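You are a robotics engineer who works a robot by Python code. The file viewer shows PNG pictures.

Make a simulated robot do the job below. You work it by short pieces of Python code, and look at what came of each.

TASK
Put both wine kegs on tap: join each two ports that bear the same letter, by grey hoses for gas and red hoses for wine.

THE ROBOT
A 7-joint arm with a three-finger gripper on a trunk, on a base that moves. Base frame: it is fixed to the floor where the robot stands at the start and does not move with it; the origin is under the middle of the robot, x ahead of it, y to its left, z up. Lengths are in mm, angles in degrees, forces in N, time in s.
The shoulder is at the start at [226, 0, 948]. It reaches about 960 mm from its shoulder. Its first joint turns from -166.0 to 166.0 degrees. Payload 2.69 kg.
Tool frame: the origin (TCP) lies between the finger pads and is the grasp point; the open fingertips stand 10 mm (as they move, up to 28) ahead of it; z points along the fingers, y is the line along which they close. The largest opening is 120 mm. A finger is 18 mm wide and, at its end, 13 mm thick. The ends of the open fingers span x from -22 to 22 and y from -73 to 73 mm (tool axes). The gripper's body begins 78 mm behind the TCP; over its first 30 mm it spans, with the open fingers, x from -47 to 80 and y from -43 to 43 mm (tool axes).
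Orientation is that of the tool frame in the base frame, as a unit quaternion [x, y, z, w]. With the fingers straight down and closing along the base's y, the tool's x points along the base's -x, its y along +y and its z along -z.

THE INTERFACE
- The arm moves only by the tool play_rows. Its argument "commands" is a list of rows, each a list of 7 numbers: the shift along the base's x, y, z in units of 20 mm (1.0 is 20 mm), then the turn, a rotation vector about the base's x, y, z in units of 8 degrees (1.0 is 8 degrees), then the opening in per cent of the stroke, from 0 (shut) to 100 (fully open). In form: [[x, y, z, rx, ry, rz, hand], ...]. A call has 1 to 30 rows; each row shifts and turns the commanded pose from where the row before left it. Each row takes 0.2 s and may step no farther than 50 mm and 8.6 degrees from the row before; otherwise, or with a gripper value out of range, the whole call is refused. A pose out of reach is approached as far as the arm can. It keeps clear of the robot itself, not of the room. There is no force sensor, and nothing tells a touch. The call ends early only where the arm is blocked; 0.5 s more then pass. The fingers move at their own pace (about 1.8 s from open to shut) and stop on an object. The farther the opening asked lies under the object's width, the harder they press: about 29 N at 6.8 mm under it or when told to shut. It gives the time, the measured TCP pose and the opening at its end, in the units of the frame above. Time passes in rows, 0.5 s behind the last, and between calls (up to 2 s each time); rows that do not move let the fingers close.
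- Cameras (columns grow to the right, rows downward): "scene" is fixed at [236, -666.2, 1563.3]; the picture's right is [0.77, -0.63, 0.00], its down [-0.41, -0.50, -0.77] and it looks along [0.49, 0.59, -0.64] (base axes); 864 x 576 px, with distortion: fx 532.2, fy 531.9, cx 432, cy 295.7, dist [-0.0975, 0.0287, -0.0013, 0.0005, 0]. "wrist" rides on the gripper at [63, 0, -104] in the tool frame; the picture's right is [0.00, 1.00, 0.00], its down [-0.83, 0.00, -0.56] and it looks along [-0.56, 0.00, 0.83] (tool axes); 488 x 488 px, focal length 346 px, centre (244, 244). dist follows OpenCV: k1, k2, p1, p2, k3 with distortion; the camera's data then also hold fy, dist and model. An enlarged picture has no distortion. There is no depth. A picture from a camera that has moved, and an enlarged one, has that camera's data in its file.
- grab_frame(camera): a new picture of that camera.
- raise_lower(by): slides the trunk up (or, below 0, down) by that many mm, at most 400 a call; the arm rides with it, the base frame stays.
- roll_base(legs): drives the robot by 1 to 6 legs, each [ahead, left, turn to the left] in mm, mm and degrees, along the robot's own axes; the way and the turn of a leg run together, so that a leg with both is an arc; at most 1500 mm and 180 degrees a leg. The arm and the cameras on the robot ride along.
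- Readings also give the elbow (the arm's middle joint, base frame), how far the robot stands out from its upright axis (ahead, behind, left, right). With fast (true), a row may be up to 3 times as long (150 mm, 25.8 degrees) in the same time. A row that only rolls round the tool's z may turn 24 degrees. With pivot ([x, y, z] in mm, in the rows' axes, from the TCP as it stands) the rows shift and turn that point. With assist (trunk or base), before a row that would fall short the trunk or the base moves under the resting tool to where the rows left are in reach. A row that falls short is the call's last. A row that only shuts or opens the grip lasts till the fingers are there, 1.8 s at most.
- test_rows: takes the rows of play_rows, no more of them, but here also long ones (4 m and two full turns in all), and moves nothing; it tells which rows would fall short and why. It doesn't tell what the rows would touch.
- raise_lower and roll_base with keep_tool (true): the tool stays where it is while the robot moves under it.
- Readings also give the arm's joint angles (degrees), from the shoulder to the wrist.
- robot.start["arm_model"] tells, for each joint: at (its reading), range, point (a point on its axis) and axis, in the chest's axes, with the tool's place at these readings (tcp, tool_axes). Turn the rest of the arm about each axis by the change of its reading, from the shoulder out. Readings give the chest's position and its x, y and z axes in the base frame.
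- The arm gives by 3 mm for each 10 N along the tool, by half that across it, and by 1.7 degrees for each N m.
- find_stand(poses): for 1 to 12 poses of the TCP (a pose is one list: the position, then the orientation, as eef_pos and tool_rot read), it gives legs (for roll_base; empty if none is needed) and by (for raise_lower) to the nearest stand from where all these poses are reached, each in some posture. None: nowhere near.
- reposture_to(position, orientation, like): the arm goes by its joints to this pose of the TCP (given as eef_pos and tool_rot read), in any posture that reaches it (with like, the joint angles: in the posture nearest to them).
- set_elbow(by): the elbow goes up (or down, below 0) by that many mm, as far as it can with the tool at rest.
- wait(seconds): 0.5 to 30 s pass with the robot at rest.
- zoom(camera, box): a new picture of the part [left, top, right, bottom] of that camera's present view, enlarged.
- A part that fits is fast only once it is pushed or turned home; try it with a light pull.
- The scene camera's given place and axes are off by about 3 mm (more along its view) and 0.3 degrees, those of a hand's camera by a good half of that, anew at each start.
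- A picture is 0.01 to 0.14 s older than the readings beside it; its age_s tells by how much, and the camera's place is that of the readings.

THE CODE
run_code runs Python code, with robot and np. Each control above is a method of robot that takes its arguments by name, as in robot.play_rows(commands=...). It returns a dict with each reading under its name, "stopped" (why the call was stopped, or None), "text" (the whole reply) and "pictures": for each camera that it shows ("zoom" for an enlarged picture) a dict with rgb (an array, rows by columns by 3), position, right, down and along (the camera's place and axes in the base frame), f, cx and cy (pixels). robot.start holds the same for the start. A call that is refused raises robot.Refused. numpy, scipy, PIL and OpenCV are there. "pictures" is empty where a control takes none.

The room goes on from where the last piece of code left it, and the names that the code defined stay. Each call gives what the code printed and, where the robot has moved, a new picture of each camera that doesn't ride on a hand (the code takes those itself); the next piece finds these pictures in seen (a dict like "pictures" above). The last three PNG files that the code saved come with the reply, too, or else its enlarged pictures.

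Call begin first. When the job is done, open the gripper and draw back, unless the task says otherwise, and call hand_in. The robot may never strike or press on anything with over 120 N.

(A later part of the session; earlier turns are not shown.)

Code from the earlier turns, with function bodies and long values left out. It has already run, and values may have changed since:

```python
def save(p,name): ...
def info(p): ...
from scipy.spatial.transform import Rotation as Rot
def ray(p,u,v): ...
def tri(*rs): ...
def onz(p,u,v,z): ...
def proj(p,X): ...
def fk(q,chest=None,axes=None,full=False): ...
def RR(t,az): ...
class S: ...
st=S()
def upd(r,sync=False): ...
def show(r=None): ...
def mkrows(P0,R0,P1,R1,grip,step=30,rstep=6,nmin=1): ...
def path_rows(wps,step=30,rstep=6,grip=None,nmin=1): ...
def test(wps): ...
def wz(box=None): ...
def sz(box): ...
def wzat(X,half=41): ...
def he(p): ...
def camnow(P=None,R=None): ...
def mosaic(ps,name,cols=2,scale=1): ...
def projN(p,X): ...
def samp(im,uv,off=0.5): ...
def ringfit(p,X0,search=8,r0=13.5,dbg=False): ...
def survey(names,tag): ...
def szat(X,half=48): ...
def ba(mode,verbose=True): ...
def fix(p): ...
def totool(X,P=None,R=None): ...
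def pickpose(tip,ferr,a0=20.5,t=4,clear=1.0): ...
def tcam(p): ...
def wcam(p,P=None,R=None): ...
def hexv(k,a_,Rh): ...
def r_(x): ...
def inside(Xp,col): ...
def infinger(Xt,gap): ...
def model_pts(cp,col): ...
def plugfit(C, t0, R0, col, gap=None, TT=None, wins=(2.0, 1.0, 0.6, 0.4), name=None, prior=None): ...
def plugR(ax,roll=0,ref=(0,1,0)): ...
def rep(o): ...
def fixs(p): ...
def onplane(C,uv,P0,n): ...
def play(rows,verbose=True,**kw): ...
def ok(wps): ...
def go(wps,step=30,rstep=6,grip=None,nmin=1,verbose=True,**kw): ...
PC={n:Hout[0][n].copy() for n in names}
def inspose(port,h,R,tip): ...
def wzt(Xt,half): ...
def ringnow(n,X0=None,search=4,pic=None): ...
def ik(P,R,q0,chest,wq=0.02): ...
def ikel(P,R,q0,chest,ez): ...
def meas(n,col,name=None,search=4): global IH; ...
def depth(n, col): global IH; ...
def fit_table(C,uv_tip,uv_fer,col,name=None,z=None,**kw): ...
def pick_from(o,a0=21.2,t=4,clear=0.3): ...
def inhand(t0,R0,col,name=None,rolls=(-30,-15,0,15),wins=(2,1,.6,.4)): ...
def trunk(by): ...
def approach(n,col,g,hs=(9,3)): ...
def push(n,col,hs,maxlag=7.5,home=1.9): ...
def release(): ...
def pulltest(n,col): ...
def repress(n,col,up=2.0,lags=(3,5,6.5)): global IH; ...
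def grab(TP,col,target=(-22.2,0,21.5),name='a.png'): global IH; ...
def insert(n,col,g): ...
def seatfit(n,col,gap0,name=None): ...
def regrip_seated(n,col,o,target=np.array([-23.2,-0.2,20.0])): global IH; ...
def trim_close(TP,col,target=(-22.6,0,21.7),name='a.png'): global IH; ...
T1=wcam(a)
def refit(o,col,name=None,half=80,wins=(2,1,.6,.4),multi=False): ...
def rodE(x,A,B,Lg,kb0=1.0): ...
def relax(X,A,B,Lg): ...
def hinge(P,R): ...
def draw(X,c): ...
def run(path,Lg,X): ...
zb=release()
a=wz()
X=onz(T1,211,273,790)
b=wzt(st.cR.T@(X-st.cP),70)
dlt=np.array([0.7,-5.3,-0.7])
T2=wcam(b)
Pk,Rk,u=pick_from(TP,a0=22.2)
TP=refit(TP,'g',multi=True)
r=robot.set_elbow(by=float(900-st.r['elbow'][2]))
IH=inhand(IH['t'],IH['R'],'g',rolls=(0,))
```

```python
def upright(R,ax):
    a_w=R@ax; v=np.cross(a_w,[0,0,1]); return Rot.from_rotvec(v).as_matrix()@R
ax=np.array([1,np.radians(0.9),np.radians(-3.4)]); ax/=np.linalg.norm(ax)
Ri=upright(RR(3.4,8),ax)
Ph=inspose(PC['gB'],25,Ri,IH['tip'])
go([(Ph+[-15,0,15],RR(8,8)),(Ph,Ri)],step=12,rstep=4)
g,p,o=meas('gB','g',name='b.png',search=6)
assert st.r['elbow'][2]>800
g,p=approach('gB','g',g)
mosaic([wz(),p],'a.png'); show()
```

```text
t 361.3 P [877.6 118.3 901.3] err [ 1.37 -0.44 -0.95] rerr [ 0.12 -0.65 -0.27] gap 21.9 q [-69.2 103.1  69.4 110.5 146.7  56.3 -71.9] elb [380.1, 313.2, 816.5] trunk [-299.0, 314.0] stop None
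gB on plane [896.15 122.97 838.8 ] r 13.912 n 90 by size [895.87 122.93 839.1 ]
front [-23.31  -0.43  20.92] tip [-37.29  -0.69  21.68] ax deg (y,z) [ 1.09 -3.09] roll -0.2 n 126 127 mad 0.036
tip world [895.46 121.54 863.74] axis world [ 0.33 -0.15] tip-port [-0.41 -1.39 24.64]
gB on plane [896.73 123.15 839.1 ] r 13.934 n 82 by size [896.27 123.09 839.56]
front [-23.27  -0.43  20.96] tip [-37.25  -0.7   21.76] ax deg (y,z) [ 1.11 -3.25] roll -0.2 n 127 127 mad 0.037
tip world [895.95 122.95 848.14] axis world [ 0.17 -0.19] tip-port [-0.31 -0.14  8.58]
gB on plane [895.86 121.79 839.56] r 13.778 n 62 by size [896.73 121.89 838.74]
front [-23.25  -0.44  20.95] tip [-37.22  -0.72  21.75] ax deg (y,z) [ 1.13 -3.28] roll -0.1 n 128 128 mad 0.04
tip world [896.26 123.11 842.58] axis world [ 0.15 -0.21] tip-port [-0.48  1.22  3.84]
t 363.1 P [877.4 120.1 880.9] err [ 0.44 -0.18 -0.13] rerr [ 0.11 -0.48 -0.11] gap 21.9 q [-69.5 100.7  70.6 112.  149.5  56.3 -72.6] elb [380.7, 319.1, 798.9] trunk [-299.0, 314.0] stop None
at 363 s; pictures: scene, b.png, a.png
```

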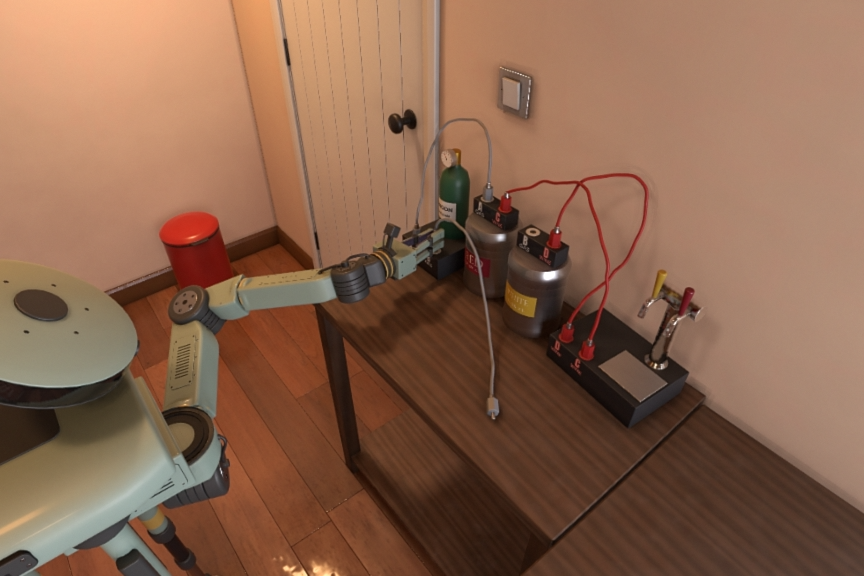

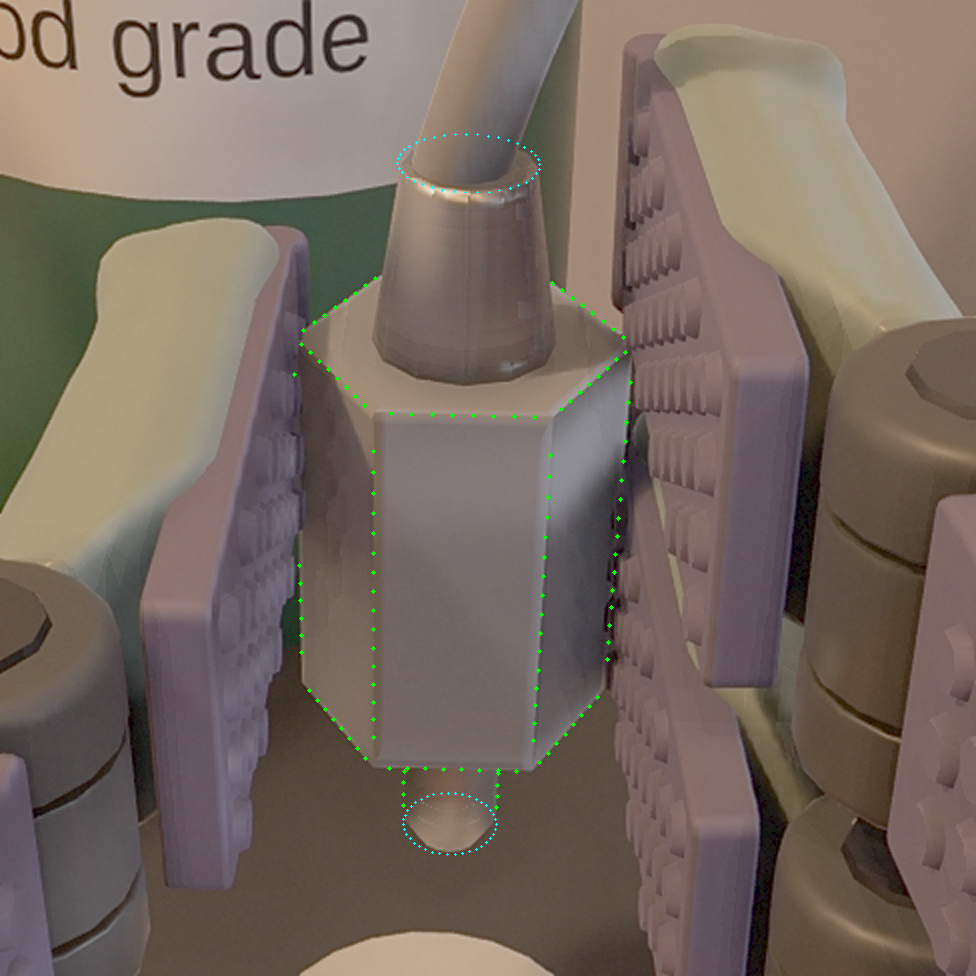

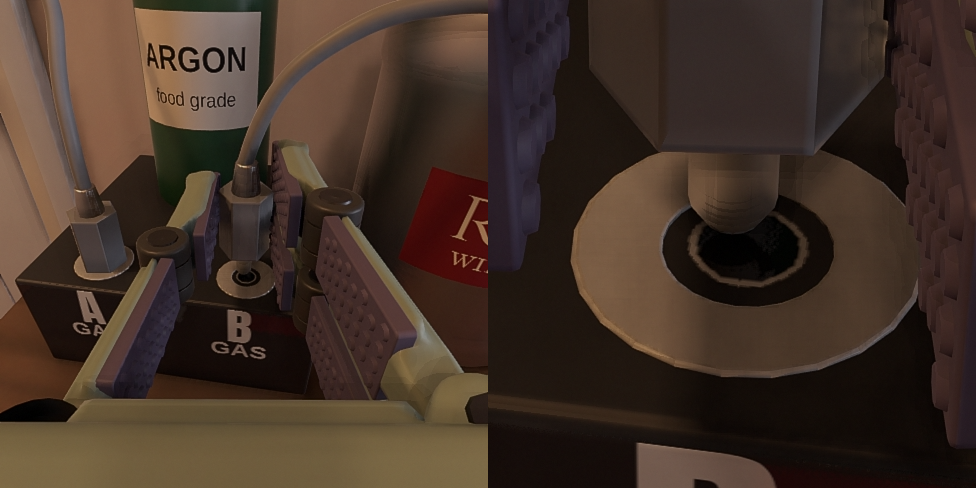

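```python
go([(st.cP+[0,0,5],None)],step=5,verbose=False)
r=robot.set_elbow(by=70); upd(r); show(); play([[0,0,0,0,0,0,0]])
g,p,o=meas('gB','g',search=3)
g,p=approach('gB','g',g,hs=(5,2.5))
e=(st.cP+st.cR@IH['tip']-g['Xs'])[:2]; print(e); assert np.linalg.norm(e)<1.2
d=insert('gB','g',g); show()
```

```text
t 364.8 P [878.5 121.3 885.4] err [ 1.54  1.02 -0.63] rerr [ 0.03 -0.41 -0.02] gap 21.9 q [-72.9 113.2  77.9 111.6 148.5  49.8 -85.8] elb [355.3, 304.9, 868.4] trunk [-299.0, 314.0] stop None
t 365.1 P [877.5 120.  886. ] err [ 0.54 -0.28 -0.03] rerr [ 0.02 -0.33 -0.19] gap 21.9 q [-72.9 113.2  77.9 111.6 148.5  49.8 -85.8] elb [355.3, 304.9, 868.4] trunk [-299.0, 314.0] stop None
gB on plane [895.5  122.34 839.56] r 13.829 n 78 by size [895.94 122.4  839.13]
front [-23.23  -0.43  20.88] tip [-37.2   -0.7   21.68] ax deg (y,z) [ 1.12 -3.24] roll -0.3 n 128 128 mad 0.036
tip world [896.19 123.08 847.61] axis world [ 0.18 -0.2 ] tip-port [0.25 0.69 8.48]
gB on plane [896.32 122.05 839.13] r 13.879 n 72 by size [896.33 122.05 839.12]
front [-23.28  -0.45  20.96] tip [-37.26  -0.74  21.74] ax deg (y,z) [ 1.18 -3.18] roll -0.3 n 127 127 mad 0.034
tip world [895.99 122.44 844.07] axis world [ 0.25 -0.25] tip-port [-0.34  0.39  4.95]
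gB on plane [896.09 122.96 839.12] r 13.862 n 75 by size [896.24 122.98 838.98]
front [-23.29  -0.46  21.03] tip [-37.26  -0.76  21.82] ax deg (y,z) [ 1.21 -3.23] roll -0.1 n 127 127 mad 0.034
tip world [896.41 122.08 841.61] axis world [ 0.21 -0.28] tip-port [ 0.16 -0.9   2.63]
[ 0.16 -0.9 ]
front(tool) [-23.32  -0.55  20.75] ax [ 1.46 -2.19] gap body-ring 10.75 cmd gap 10.98 score 59.8
  h -3 lag -0.25 err [ 0.48 -0.44  0.69] q5 150.0
front(tool) [-23.24  -0.54  20.51] ax [ 1.43 -2.08] gap body-ring 7.25 cmd gap 7.08 score 59.1
  h -7 lag 0.25 err [-0.12  0.36  0.99] q5 150.6
front(tool) [-23.21  -0.56  20.4 ] ax [ 1.49 -2.  ] gap body-ring 5.25 cmd gap 3.12 score 58.8
  h -11 lag 2.25 err [ 0.98 -0.54  4.49] q5 151.5
front(tool) [-23.19  -0.54  20.38] ax [ 1.45 -2.  ] gap body-ring 4.25 cmd gap 0.13 score 57.6
  h -14 lag 4.25 err [-1.22  0.56  6.39] q5 152.3
front(tool) [-23.18  -0.56  20.37] ax [ 1.51 -1.99] gap body-ring 3.6 cmd gap -1.36 score 58.1
  h -15.5 lag 5.1 err [-1.62 -0.54  5.59] q5 152.7
front(tool) [-23.29  -0.56  20.66] ax [ 1.49 -2.05] gap body-ring 0.0 cmd gap -2.99 score 50.6
  h -17 lag 3.0 err [-0.82  0.86  5.09] q5 152.8
front(tool) [-23.25  -0.57  20.57] ax [ 1.49 -2.08] gap body-ring 0.0 cmd gap -2.94 score 52.5
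front(tool) [-23.31  -0.58  20.69] ax [ 1.51 -2.06] gap body-ring 0.2 cmd gap 1.93 score 49.2
depth pressed 0.0 pulled 0.2
t 373.7 P [876.4 120.5 865.7] err [-0.52  0.86  2.15] rerr [ 0.03 -0.49 -0.02] gap 21.9 q [-71.9 107.3  77.1 113.4 151.9  52.7 -83.1] elb [364.7, 313.6, 835.8] trunk [-299.0, 314.0] stop None
at 374 s; pictures: scene, a.png
```

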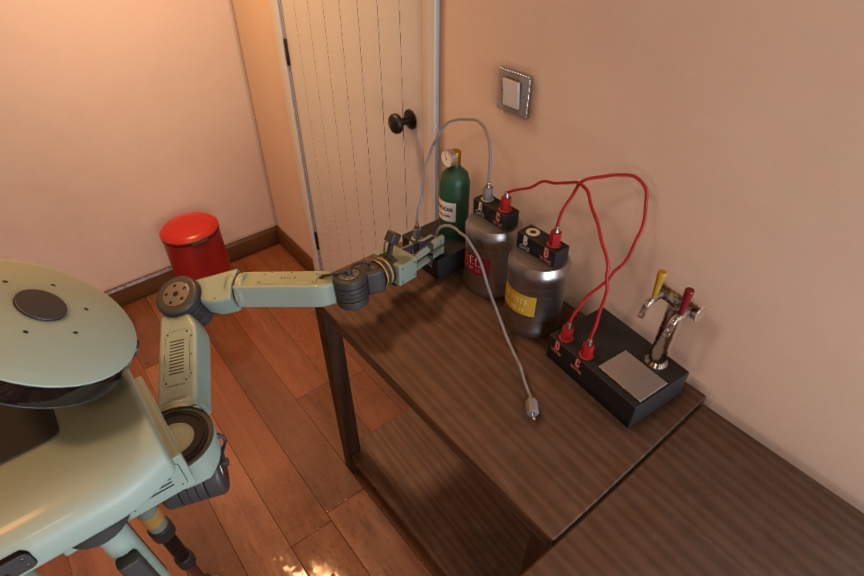

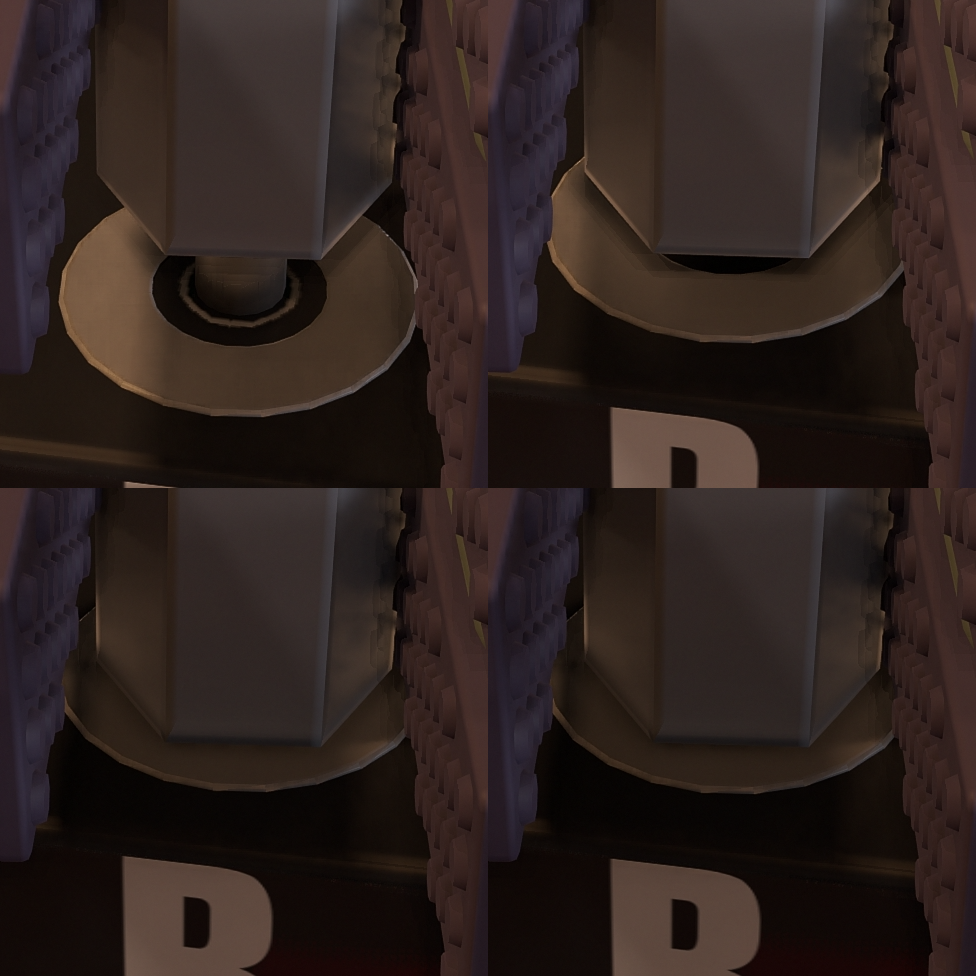

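```python
d,ps=repress('gB','g',up=0,lags=(4,6.3))
zb=release(); a=wz()
go([(st.cP-zb*50+[0,0,70],RR(20,8))],step=25)
trunk(295)
X=onz(fixs(robot.start['pictures']['scene']),532,407,790); print(X)
go([([710,80,1020],RR(45,0)),([690,-280,1030],RR(56,0)),([X[0]-25,X[1]-15,965],RR(56,0))],step=35,rstep=7,grip=90)
b=wzt(st.cR.T@(X-st.cP),70); T2=wcam(b)
mosaic([a,b],'a.png')
```

```text
front(tool) [-23.28  -0.59  20.64] ax [ 1.53 -2.06] gap body-ring 0.1 cmd gap -0.04 score 53.0
front(tool) [-23.23  -0.58  20.55] ax [ 1.52 -2.06] gap body-ring -0.1 cmd gap -3.85 score 50.7
front(tool) [-23.3   -0.61  20.78] ax [ 1.61 -2.14] gap body-ring -0.25 cmd gap -6.43 score 53.6
front(tool) [-23.32  -0.57  20.74] ax [ 1.46 -2.12] gap body-ring -0.15 cmd gap -0.29 score 50.6
t 378.2 P [833.3 112.7 866.8] err [ 0.94 -0.72 -0.4 ] rerr [-0.03 -0.82 -0.1 ] gap 32.3 q [-77.2 108.1  74.1 121.5 150.7  55.7 -85. ] elb [331.6, 324.4, 843.6] trunk [-299.0, 314.0] stop None
t 379.5 P [783.6 106.3 937.9] err [ 0.76 -0.21  0.7 ] rerr [-0.09 -0.41 -0.24] gap 32.3 q [-75.6 110.2  54.3 113.3 113.7  70.9 -57.7] elb [337.5, 311.1, 864.9] trunk [-299.0, 314.0] stop None
t 384.6 P [782.8 107.3 937.2] err [-0.04  0.79  0.  ] rerr [-0.05 -0.5  -0.08] gap 32.3 q [-79.7  84.9  88.4 134.  158.7  65.6 -75.4] elb [326.2, 346.4, 985.9] trunk [-594.0, 19.0] stop None
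t 384.8 P [782.8 107.1 937.2] err [-0.04  0.59  0.  ] rerr [-0.05 -0.5  -0.08] gap 32.3 q [-79.7  84.9  88.4 134.  158.7  65.6 -75.4] elb [326.2, 346.4, 985.9] trunk [-594.0, 19.0] stop None
[ 763.14 -314.92  790.  ]
t 389.0 P [ 739.  -329.3  965.1] err [0.86 0.62 0.1 ] rerr [-0.1  -0.66  0.33] gap 107.8 q [-10.9 109.6  85.9  98.8 104.7  90.2 -88.9] elb [568.5, 30.9, 1142.9] trunk [-594.0, 19.0] stop None
at 389 s; pictures: scene, a.png
```

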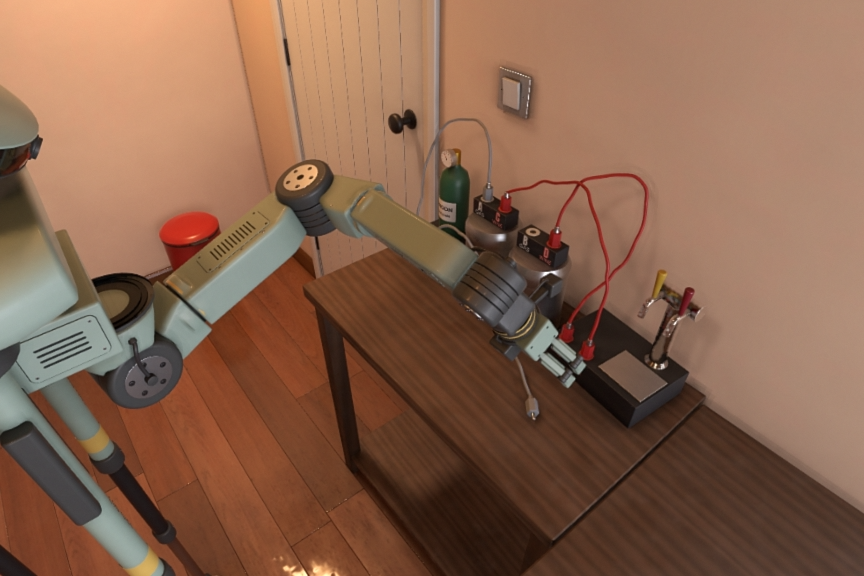

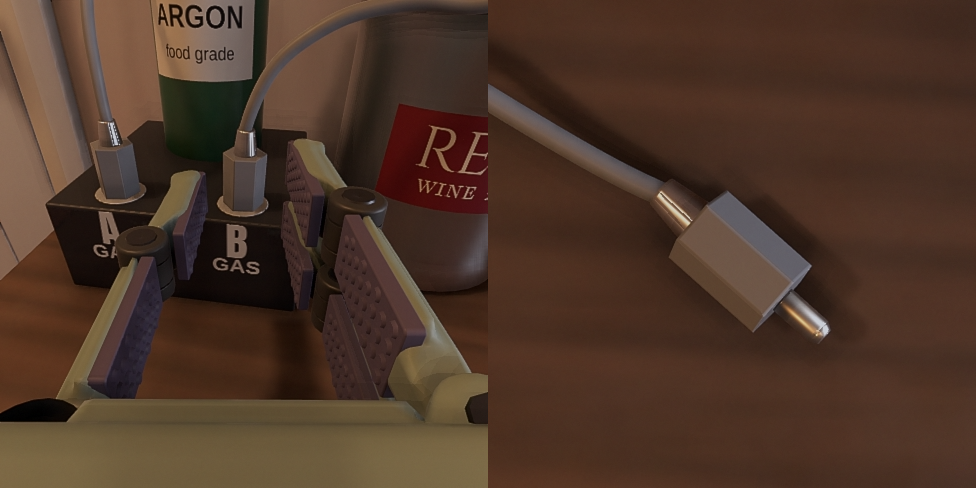

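```python
TP=fit_table(T2,(826-488,337),(659-488,191),'g')
Pk,Rk,u=pick_from(TP,a0=22.2)
go([([Pk[0]-15,Pk[1]-10,935],RR(82,30)),(Pk+[0,0,60],Rk)],step=25,rstep=7,grip=27)
go([(Pk+[0,0,22],Rk)],step=12)
TP=refit(TP,'g','b.png',multi=True)
assert TP['mad']<0.1
Pk,Rk,u=pick_from(TP,a0=22.2)
go([(Pk+[0,0,22],Rk),(Pk+[0,0,1.0],Rk)],step=8)
TP=refit(TP,'g',multi=True)
trim_close(TP,'g',target=(-22.6,0,21.5))
```

```text
len 54.550600143968 front [ 749.19 -327.62  793.33] ax [0.66 0.75 0.02] az 48.678844217740505 vertex dir z 0.15870483532285828 mad 0.07195459330332035 153
t 391.5 P [ 765.1 -307.9  871.8] err [0.33 2.   1.73] rerr [ 0.17 -0.28 -0.01] gap 32.4 q [  -6.7   95.5   84.1   70.    83.4   96.  -112.9] elb [585.9, 6.6, 1058.5] trunk [-594.0, 19.0] stop None
t 392.7 P [ 764.6 -309.6  831.5] err [-0.17  0.3  -0.57] rerr [ 0.32 -0.33 -0.11] gap 32.4 q [  -7.2   92.8   86.2   71.4   85.3   93.  -113.2] elb [585.4, 9.7, 1038.3] trunk [-594.0, 19.0] stop None
front [ 752.12 -327.42  791.62] ax [ 0.67  0.74 -0.02] az 48.0 vz 0.09 | tool [-18.64   2.06  41.85] [ 0.68 -2.94] mad 0.086 135 139
t 393.9 P [ 767.8 -308.9  811.7] err [-0.11  0.98  0.63] rerr [ 0.2  -0.4   0.06] gap 32.4 q [  -7.1   91.3   87.4   70.8   86.3   91.4 -112. ] elb [586.4, 9.4, 1027.4] trunk [-594.0, 19.0] stop None
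front [ 752.38 -327.26  791.27] ax [0.66 0.75 0.03] az 48.6 vz 0.12 | tool [-21.87   0.08  21.37] [-0.59 -5.47] mad 0.041 134 134
moved [0.55 0.49 0.08]
front [ 752.09 -327.85  791.28] ax [ 0.66  0.75 -0.02] az 48.6 vz 0.09 | tool [-23.23   0.18  21.54] [-0.61 -2.96] mad 0.039 134 135
moved [-0.28 -0.59  0.  ]
front [ 751.78 -328.5   791.26] ax [ 0.66  0.75 -0.02] az 48.6 vz 0.1 | tool [-23.29   0.2   21.57] [-0.65 -2.99] mad 0.044 135 135
t 395.5 P [ 768.3 -306.5  811.9] err [0.12 3.48 0.75] rerr [ 0.21 -0.39  0.21] gap 21.7 q [  -7.1   91.3   87.4   70.8   86.3   91.4 -112. ] elb [587.9, 10.7, 1029.3] trunk [-594.0, 19.0] stop None
front [-23.17  -0.1   21.4 ] tip [-37.16  -0.02  22.06] ax deg (y,z) [-0.3  -2.67] roll -5.5 n 121 124 mad 0.087
at 396 s; pictures: scene, b.png, a.png
```

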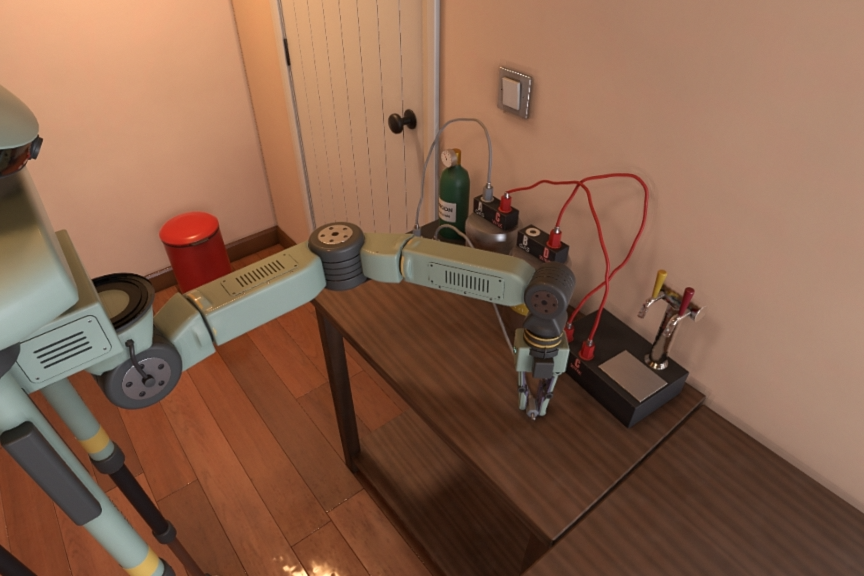

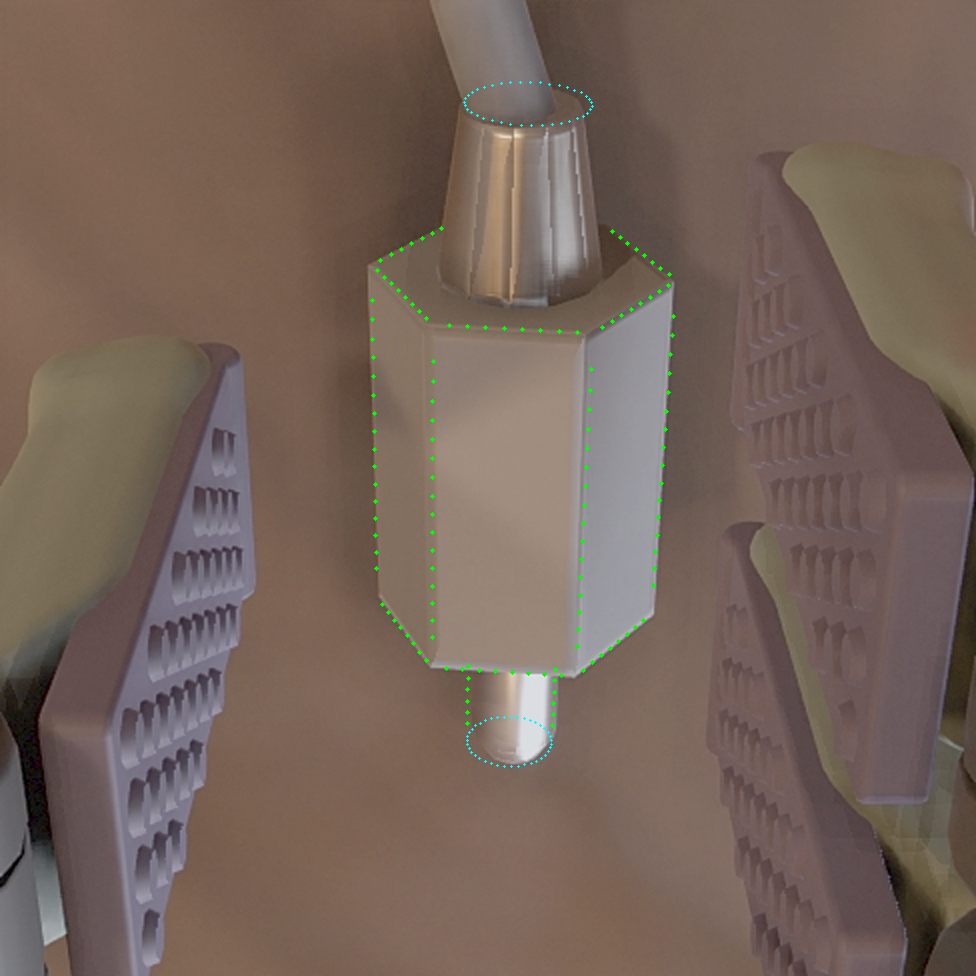

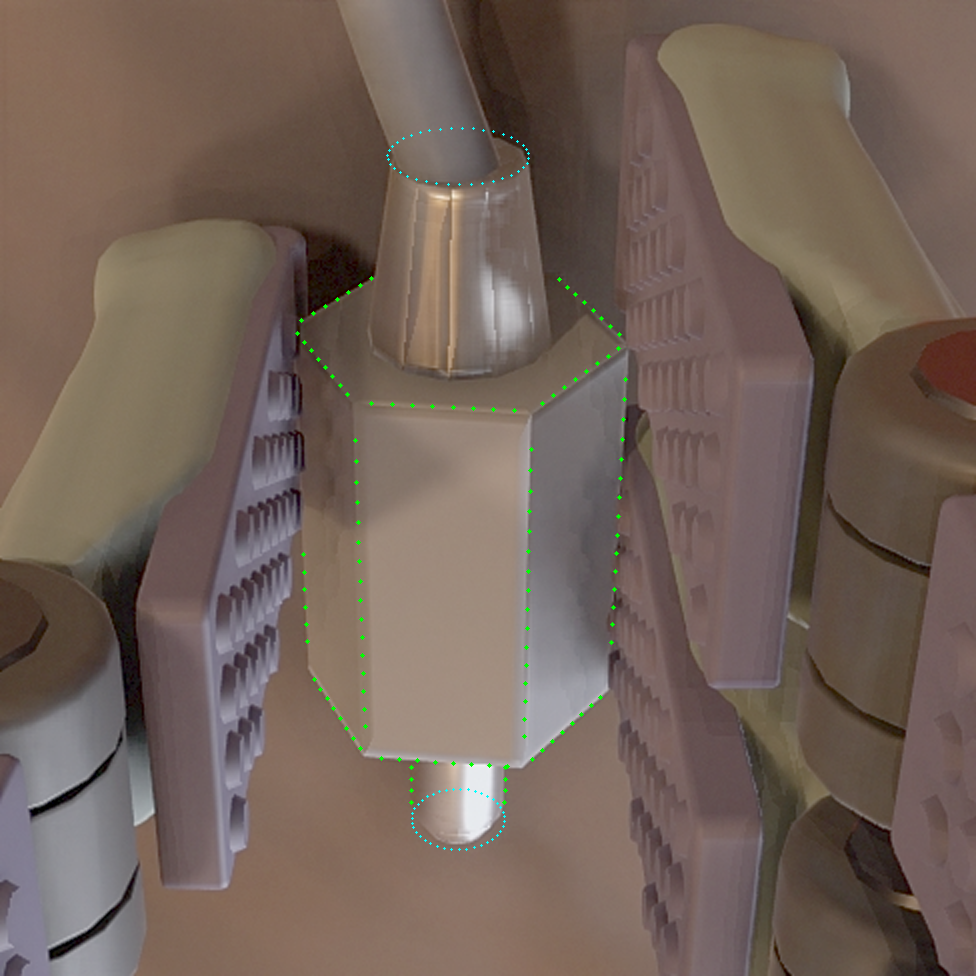

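```python
go([(st.cP+[2,8,15],None),([778,-250,830],RR(85,60)),([790,-180,850],RR(68,60))],step=15,rstep=4)
save(wz(),'a.png'); save(sz([380,130,680,420]),'b.png')
```

```text
t 398.2 P [ 791.4 -176.4  850.6] err [1.4 3.6 0.6] rerr [ 0.36 -0.05  0.11] gap 21.7 q [ -15.8  102.9   95.5   83.8   94.4   99.5 -126. ] elb [573.5, 60.7, 1084.0] trunk [-594.0, 19.0] stop None
at 398 s; pictures: scene, a.png, b.png
```

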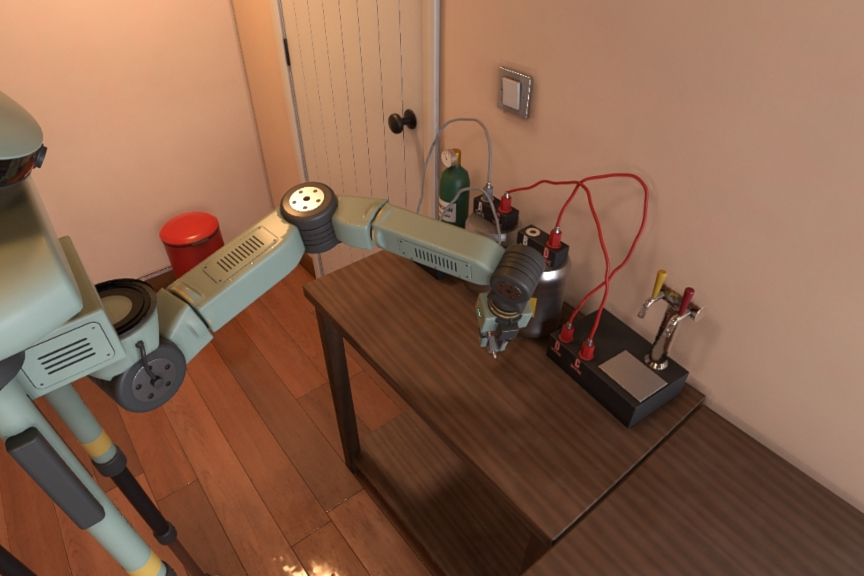

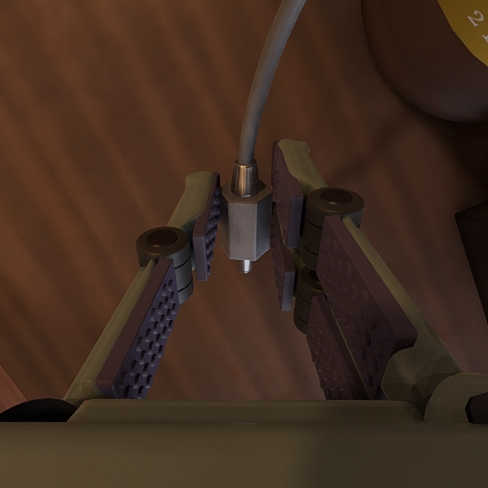

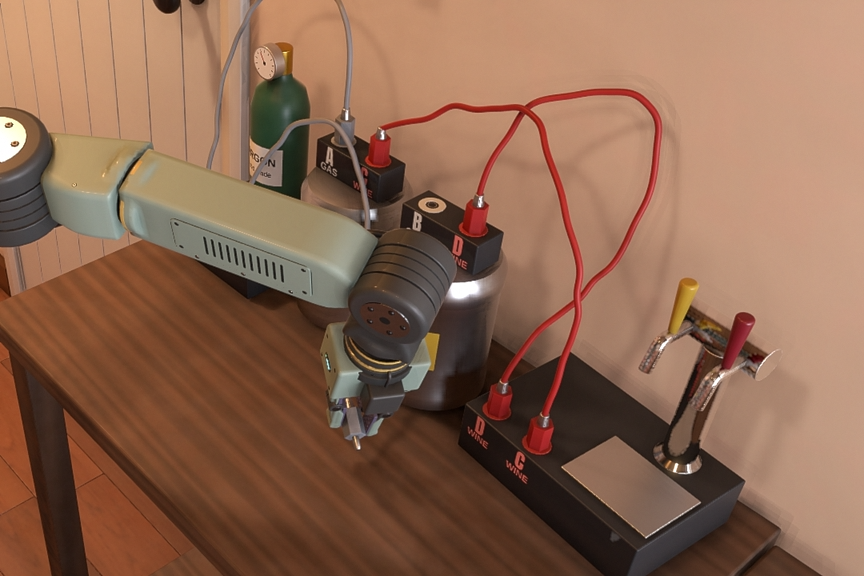

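```python
go([([790,-145,915],RR(42,45)),([800,-118,1005],RR(25,22)),([830,-112,1068],RR(15,3))],step=18,rstep=4)
trunk(-165)
IH=inhand(IH['t'],IH['R'],'g',rolls=(0,)); save(wz(),'a.png'); save(sz([380,90,680,380]),'b.png')
```

```text
t 403.0 P [ 830.6 -109.7 1067.2] err [ 0.6  2.3 -0.8] rerr [ 0.01 -0.05  0.19] gap 21.7 q [-46.  109.4  82.5 121.7 145.2  78.9 -91.3] elb [484.2, 221.5, 1140.6] trunk [-593.0, 20.0] stop None
t 406.0 P [ 830.3 -109.8 1067.4] err [ 0.3  2.2 -0.6] rerr [ 0.03 -0.62  0.19] gap 21.7 q [-46.4 119.6  66.7 107.6 126.7  77.4 -75.7] elb [459.5, 197.1, 1039.2] trunk [-428.0, 185.0] stop None
t 406.3 P [ 830.4 -109.7 1067. ] err [ 0.4  2.3 -1. ] rerr [ 0.03 -0.62  0.19] gap 21.7 q [-46.4 119.6  66.7 107.6 126.8  77.4 -75.8] elb [459.5, 197.1, 1039.2] trunk [-428.0, 185.0] stop None
front [-23.09  -0.04  21.22] tip [-37.08   0.06  21.75] ax deg (y,z) [-0.37 -2.16] roll -6.2 n 124 124 mad 0.078
at 406 s; pictures: scene, a.png, b.png
```

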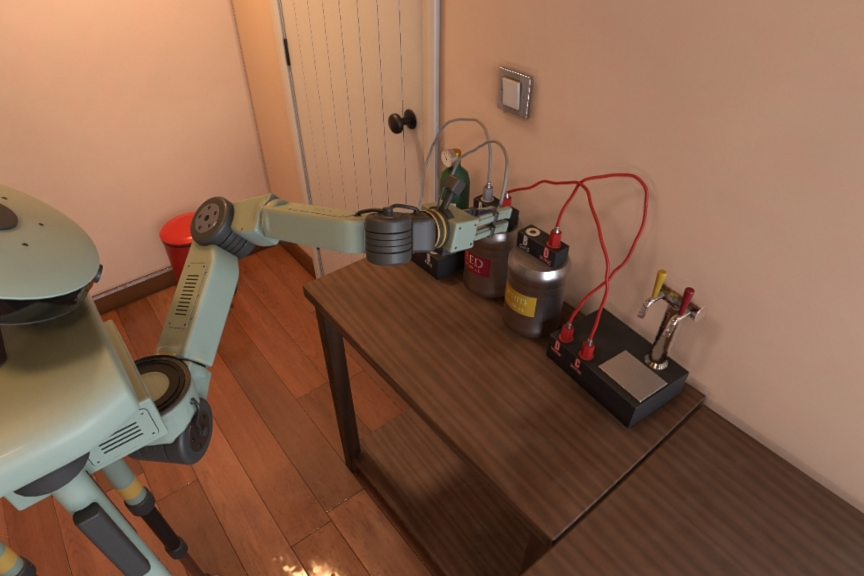

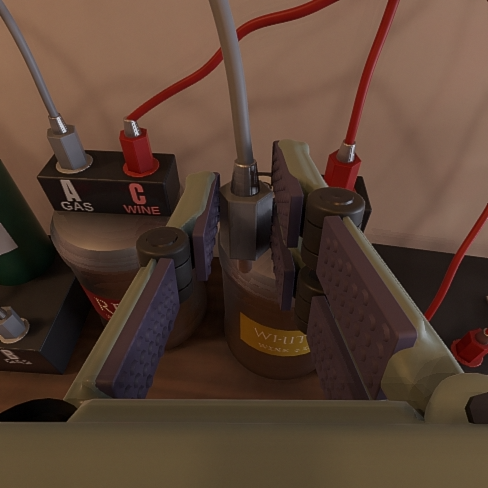

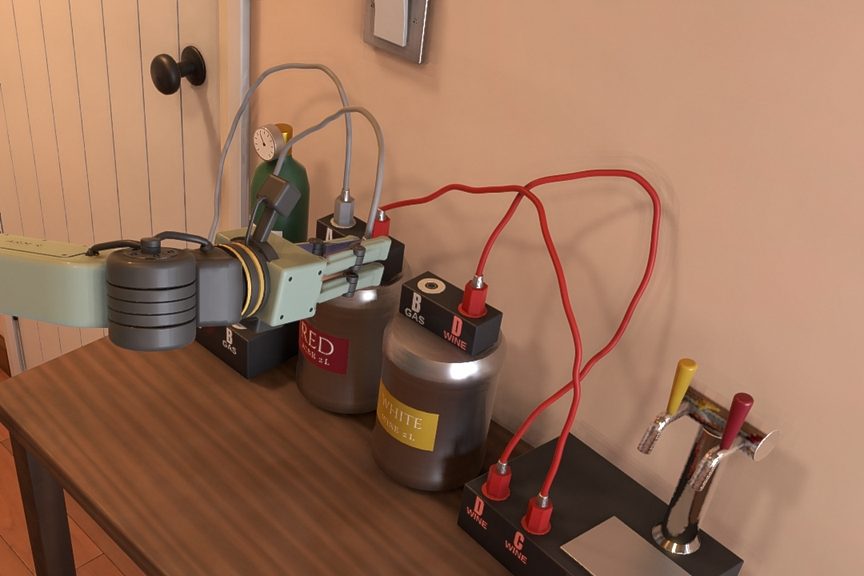

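```python
ax=np.array([1,np.radians(-0.3),np.radians(-3.0)]); ax/=np.linalg.norm(ax)
Ri=upright(RR(3,0),ax)
PC['kB']=PC['kB']+[0,-1.5,0]
Ph=inspose(PC['kB'],20,Ri,IH['tip'])
go([(Ph+[-45,0,8],RR(7,0)),(Ph,Ri)],step=10,rstep=4)
g,p,o=meas('kB','g',name='b.png',search=6)
g,p=approach('kB','g',g,hs=(8,3))
mosaic([wz(),p],'a.png'); show()
```

```text
t 408.9 P [ 929.1 -116.5 1049.5] err [1.5  1.61 0.54] rerr [-0.05 -0.24  0.07] gap 21.7 q [-37.9 106.6  73.   98.  151.5  66.5 -73.5] elb [515.8, 182.9, 963.4] trunk [-428.0, 185.0] stop None
kB on plane [ 946.34 -117.86  990.79] r 13.868 n 90 by size [ 946.44 -117.86  990.68]
front [-23.64  -0.14  22.04] tip [-37.63  -0.11  22.64] ax deg (y,z) [-0.11 -2.46] roll -6.3 n 127 127 mad 0.045
tip world [ 948.24 -117.8  1010.19] axis world [ 0.54 -0.19] tip-port [ 1.8   0.06 19.51]
kB on plane [ 947.71 -118.86  990.68] r 13.939 n 71 by size [ 947.19 -118.85  991.17]
front [-23.44  -0.14  21.67] tip [-37.42  -0.11  22.33] ax deg (y,z) [-0.1 -2.7] roll -6.1 n 125 125 mad 0.044
tip world [ 946.14 -117.86  998.9 ] axis world [ 0.3 -0.2] tip-port [-1.04  0.99  7.74]
kB on plane [ 947.26 -118.98  991.17] r 13.895 n 66 by size [ 947.13 -118.98  991.28]
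front [-23.49  -0.12  21.68] tip [-37.48  -0.09  22.26] ax deg (y,z) [-0.12 -2.35] roll -6.3 n 125 126 mad 0.044
tip world [ 947.11 -118.87  994.11] axis world [ 0.65 -0.18] tip-port [-0.02  0.11  2.83]
t 410.5 P [ 927.3 -116.2 1033.2] err [0.46 2.97 0.5 ] rerr [-0.05 -0.24  0.07] gap 21.7 q [-38.3 105.1  73.9  99.8 153.5  67.  -74.8] elb [519.3, 187.4, 955.6] trunk [-428.0, 185.0] stop None
at 411 s; pictures: scene, b.png, a.png
```

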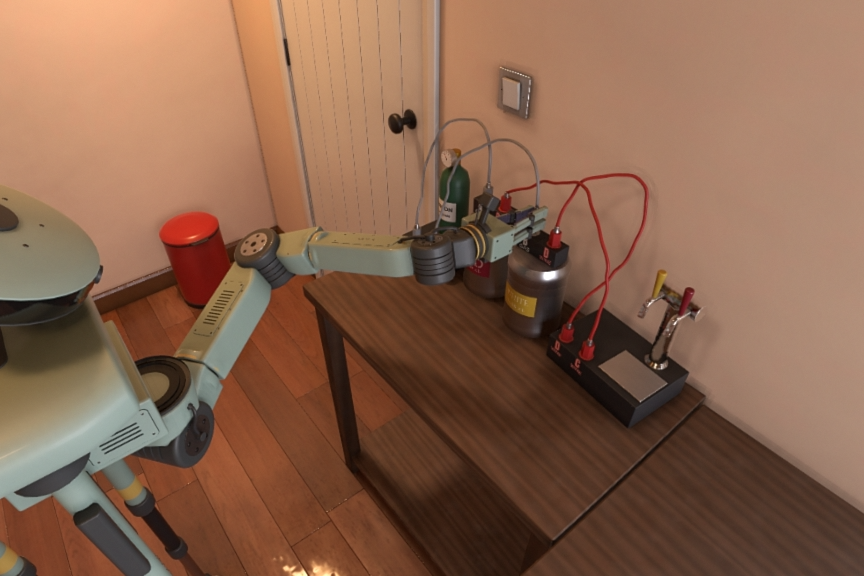

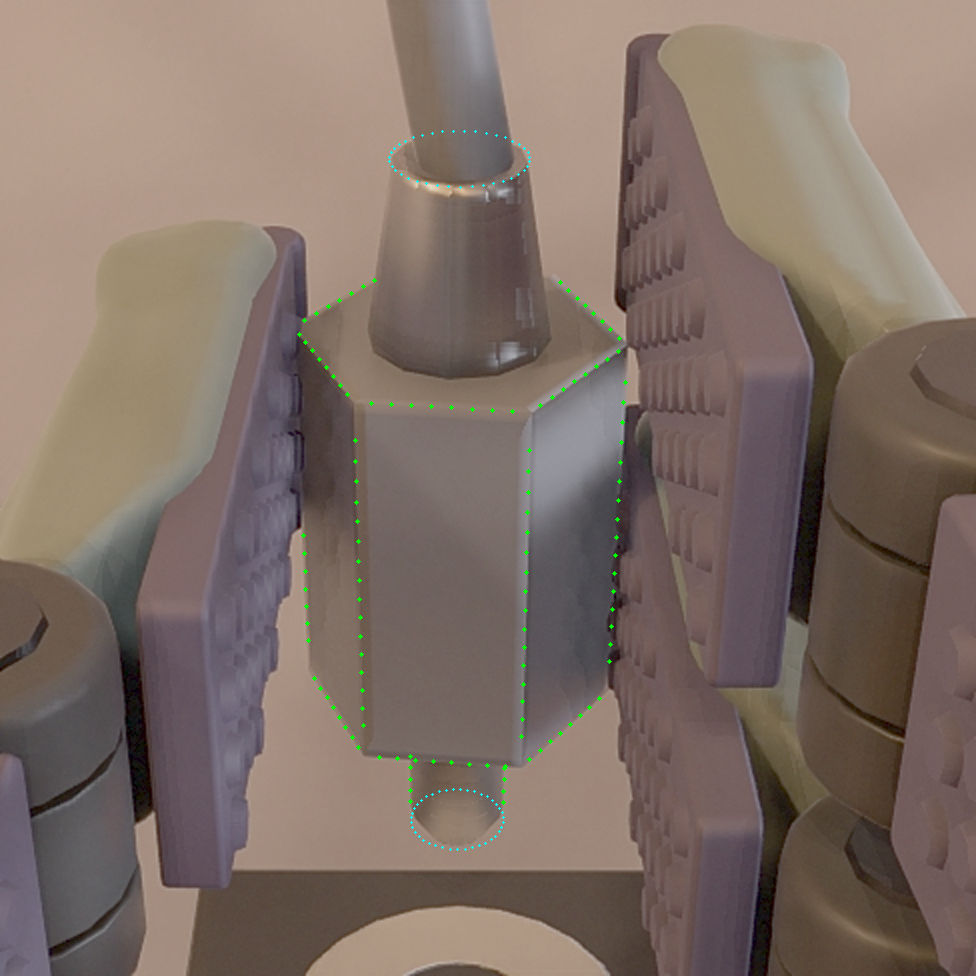

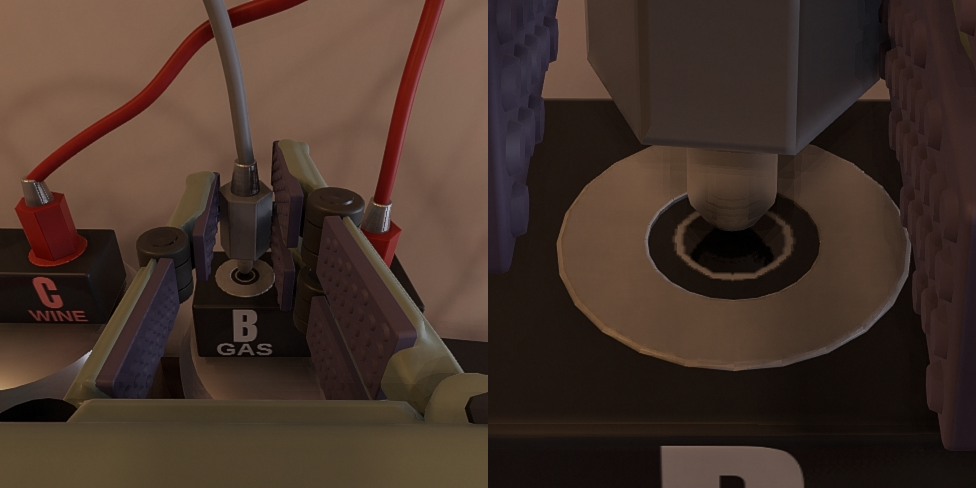

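```python
d=insert('kB','g',g)
if d<1.9: d,ps=repress('kB','g',up=0,lags=(4,6.3))
show()
```

```text
front(tool) [-23.4   -0.2   21.73] ax [ 0.03 -3.12] gap body-ring 11.1 cmd gap 11.09 score 60.0
  h -3 lag 0.1 err [-0.79  2.01  1.05] q5 154.0
front(tool) [-23.42  -0.21  21.57] ax [ 0.1  -2.37] gap body-ring 7.7 cmd gap 7.07 score 60.0
  h -7 lag 0.7 err [-0.69  2.61  2.05] q5 154.4
front(tool) [-23.36  -0.16  21.64] ax [-0.03 -3.16] gap body-ring 5.85 cmd gap 3.13 score 59.4
  h -11 lag 2.85 err [-1.09  2.71  4.65] q5 154.9
front(tool) [-23.37  -0.1   21.67] ax [-0.21 -3.1 ] gap body-ring 4.65 cmd gap 0.12 score 58.4
  h -14 lag 4.65 err [-1.59  2.21  6.25] q5 155.6
front(tool) [-23.4   -0.19  21.67] ax [ 0.05 -3.13] gap body-ring 3.85 cmd gap -1.41 score 56.3
  h -15.5 lag 5.35 err [-0.79  1.51  6.85] q5 156.0
front(tool) [-23.42  -0.14  22.03] ax [-0.08 -3.55] gap body-ring 1.15 cmd gap -2.95 score 54.1
  h -17 lag 4.15 err [-1.19  2.81  4.85] q5 156.2
front(tool) [-23.36  -0.21  21.78] ax [ 0.08 -3.31] gap body-ring 0.7 cmd gap -3.88 score 54.8
  h -18 lag 4.7 err [-1.19  2.81  5.65] q5 156.1
front(tool) [-23.4   -0.24  21.79] ax [ 0.12 -3.07] gap body-ring -0.15 cmd gap -4.92 score 54.2
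  h -19 lag 4.85 err [-0.89  2.11  4.95] q5 156.2
front(tool) [-23.38  -0.24  21.78] ax [ 0.14 -3.26] gap body-ring -0.1 cmd gap -4.9 score 49.5
front(tool) [-23.4   -0.23  21.97] ax [ 0.14 -3.52] gap body-ring 0.1 cmd gap 1.87 score 53.5
depth pressed -0.1 pulled 0.1
front(tool) [-23.46  -0.23  22.08] ax [ 0.1  -3.51] gap body-ring 0.0 cmd gap -0.2 score 52.2
front(tool) [-23.39  -0.28  22.09] ax [ 0.2  -3.75] gap body-ring -0.05 cmd gap -3.93 score 47.1
front(tool) [-23.47  -0.26  22.22] ax [ 0.18 -3.67] gap body-ring -0.1 cmd gap -6.37 score 48.4
front(tool) [-23.43  -0.23  22.09] ax [ 0.1  -3.61] gap body-ring 0.05 cmd gap -0.07 score 51.2
t 419.3 P [ 926.4 -117.1 1015.8] err [-0.49  2.11  0.35] rerr [-0.14 -0.32 -0.01] gap 21.7 q [-38.6 103.8  75.  101.2 155.3  67.3 -76.1] elb [519.1, 191.8, 944.4] trunk [-428.0, 185.0] stop None
at 419 s; pictures: scene, a.png
```

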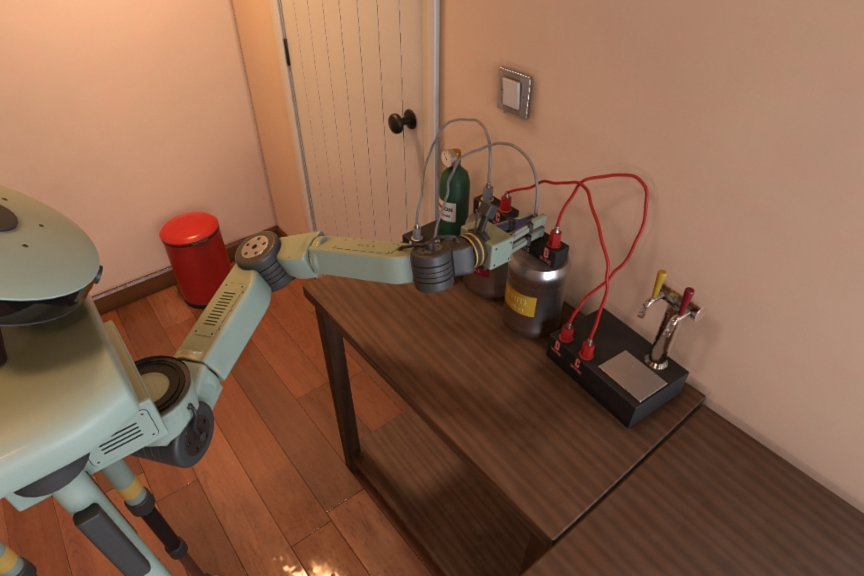

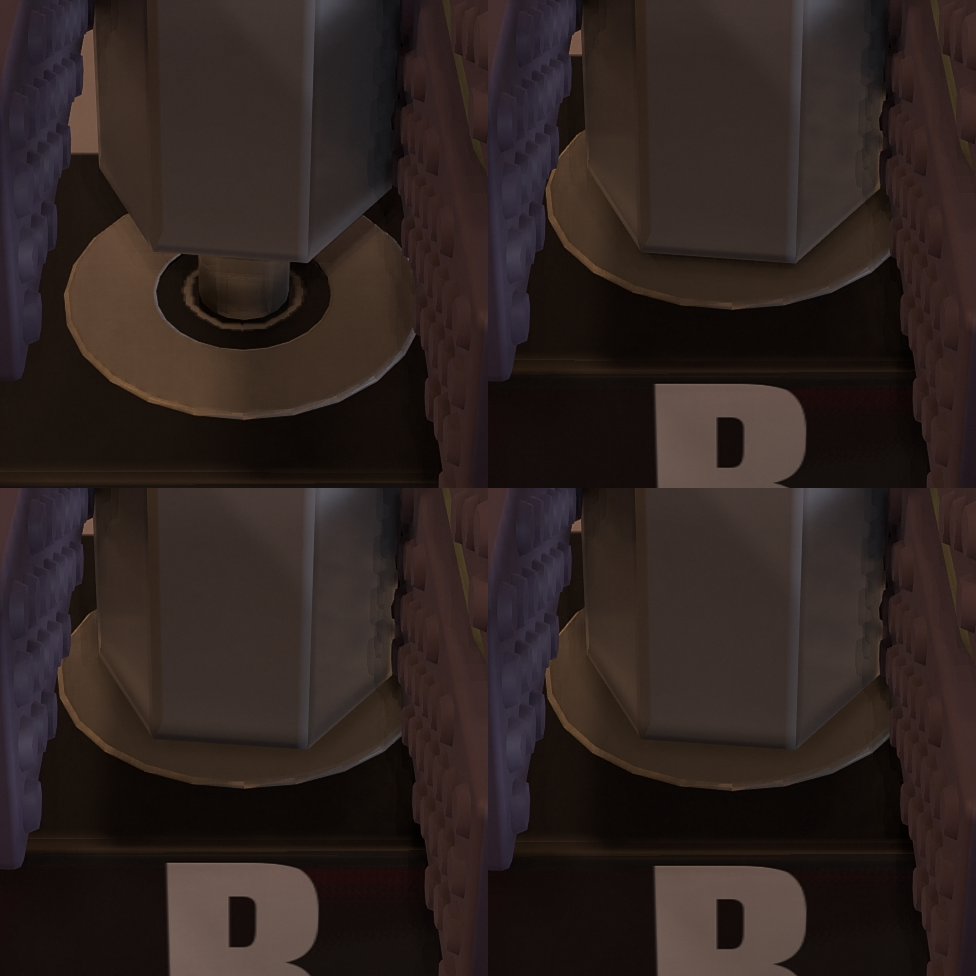

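```python
zb=release()
go([(st.cP-zb*110+[0,0,15],RR(12,0))],step=25)
trunk(100)
go([([680,-80,1060],RR(15,0))],step=30,grip=100)
r=robot.wait(seconds=8); upd(r); show()
full=wz()
ps=[wzt(st.cR.T@(PC[n]+[0,0,12]-st.cP),41) for n in ('kA','kC','kB','kD')]
mosaic([szat(PC[n]+[0,0,12],16)['rgb'][44:532,188:676] for n in ('gA','gB','kA','kC','kB','kD','tD','tC')],'a.png',cols=4,scale=0.7)
save(sz([385,95,715,435]),'b.png'); mosaic([full]+ps,'c.png',cols=3,scale=0.8)
```

```text
t 421.6 P [ 882.3 -115.9 1020.9] err [0.41 3.33 1.45] rerr [-0.14 -0.08 -0.17] gap 32.2 q [-42.1 104.7  72.6 109.6 153.6  72.6 -77.6] elb [505.4, 208.8, 951.4] trunk [-428.0, 185.0] stop None
t 423.2 P [ 772.4 -115.8 1033.8] err [ 0.51  3.46 -0.65] rerr [-0.34 -0.55 -0.13] gap 32.2 q [-47.9 109.5  60.7 122.7 134.5  86.  -77.1] elb [473.2, 226.5, 989.1] trunk [-428.0, 185.0] stop None
t 425.3 P [ 773.  -116.1 1033.5] err [ 1.11  3.16 -0.95] rerr [-0.34 -0.55 -0.13] gap 32.2 q [-48.6 103.4  72.4 131.3 146.6  86.3 -85.6] elb [481.0, 239.2, 1043.0] trunk [-528.0, 85.0] stop None
t 425.6 P [ 772.8 -116.1 1034. ] err [ 0.91  3.16 -0.45] rerr [-0.34 -0.55 -0.13] gap 32.2 q [-48.6 103.4  72.4 131.3 146.5  86.3 -85.6] elb [478.3, 238.9, 1045.1] trunk [-528.0, 85.0] stop None
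t 426.9 P [ 681.2  -76.6 1058.8] err [ 1.2  3.4 -1.2] rerr [-0.27 -0.46 -0.21] gap 118.3 q [-58.5 103.6  56.8 143.4 130.8  92.8 -83.4] elb [429.7, 279.0, 1052.1] trunk [-528.0, 85.0] stop None
t 434.9 P [ 681.5  -76.8 1059. ] err [ 1.5  3.2 -1. ] rerr [-0.25 -0.46 -0.05] gap 119.4 q [-58.4 103.7  56.9 143.3 130.8  92.9 -83.4] elb [430.1, 280.4, 1053.2] trunk [-528.0, 85.0] stop None
at 435 s; pictures: scene, a.png, b.png, c.png
```

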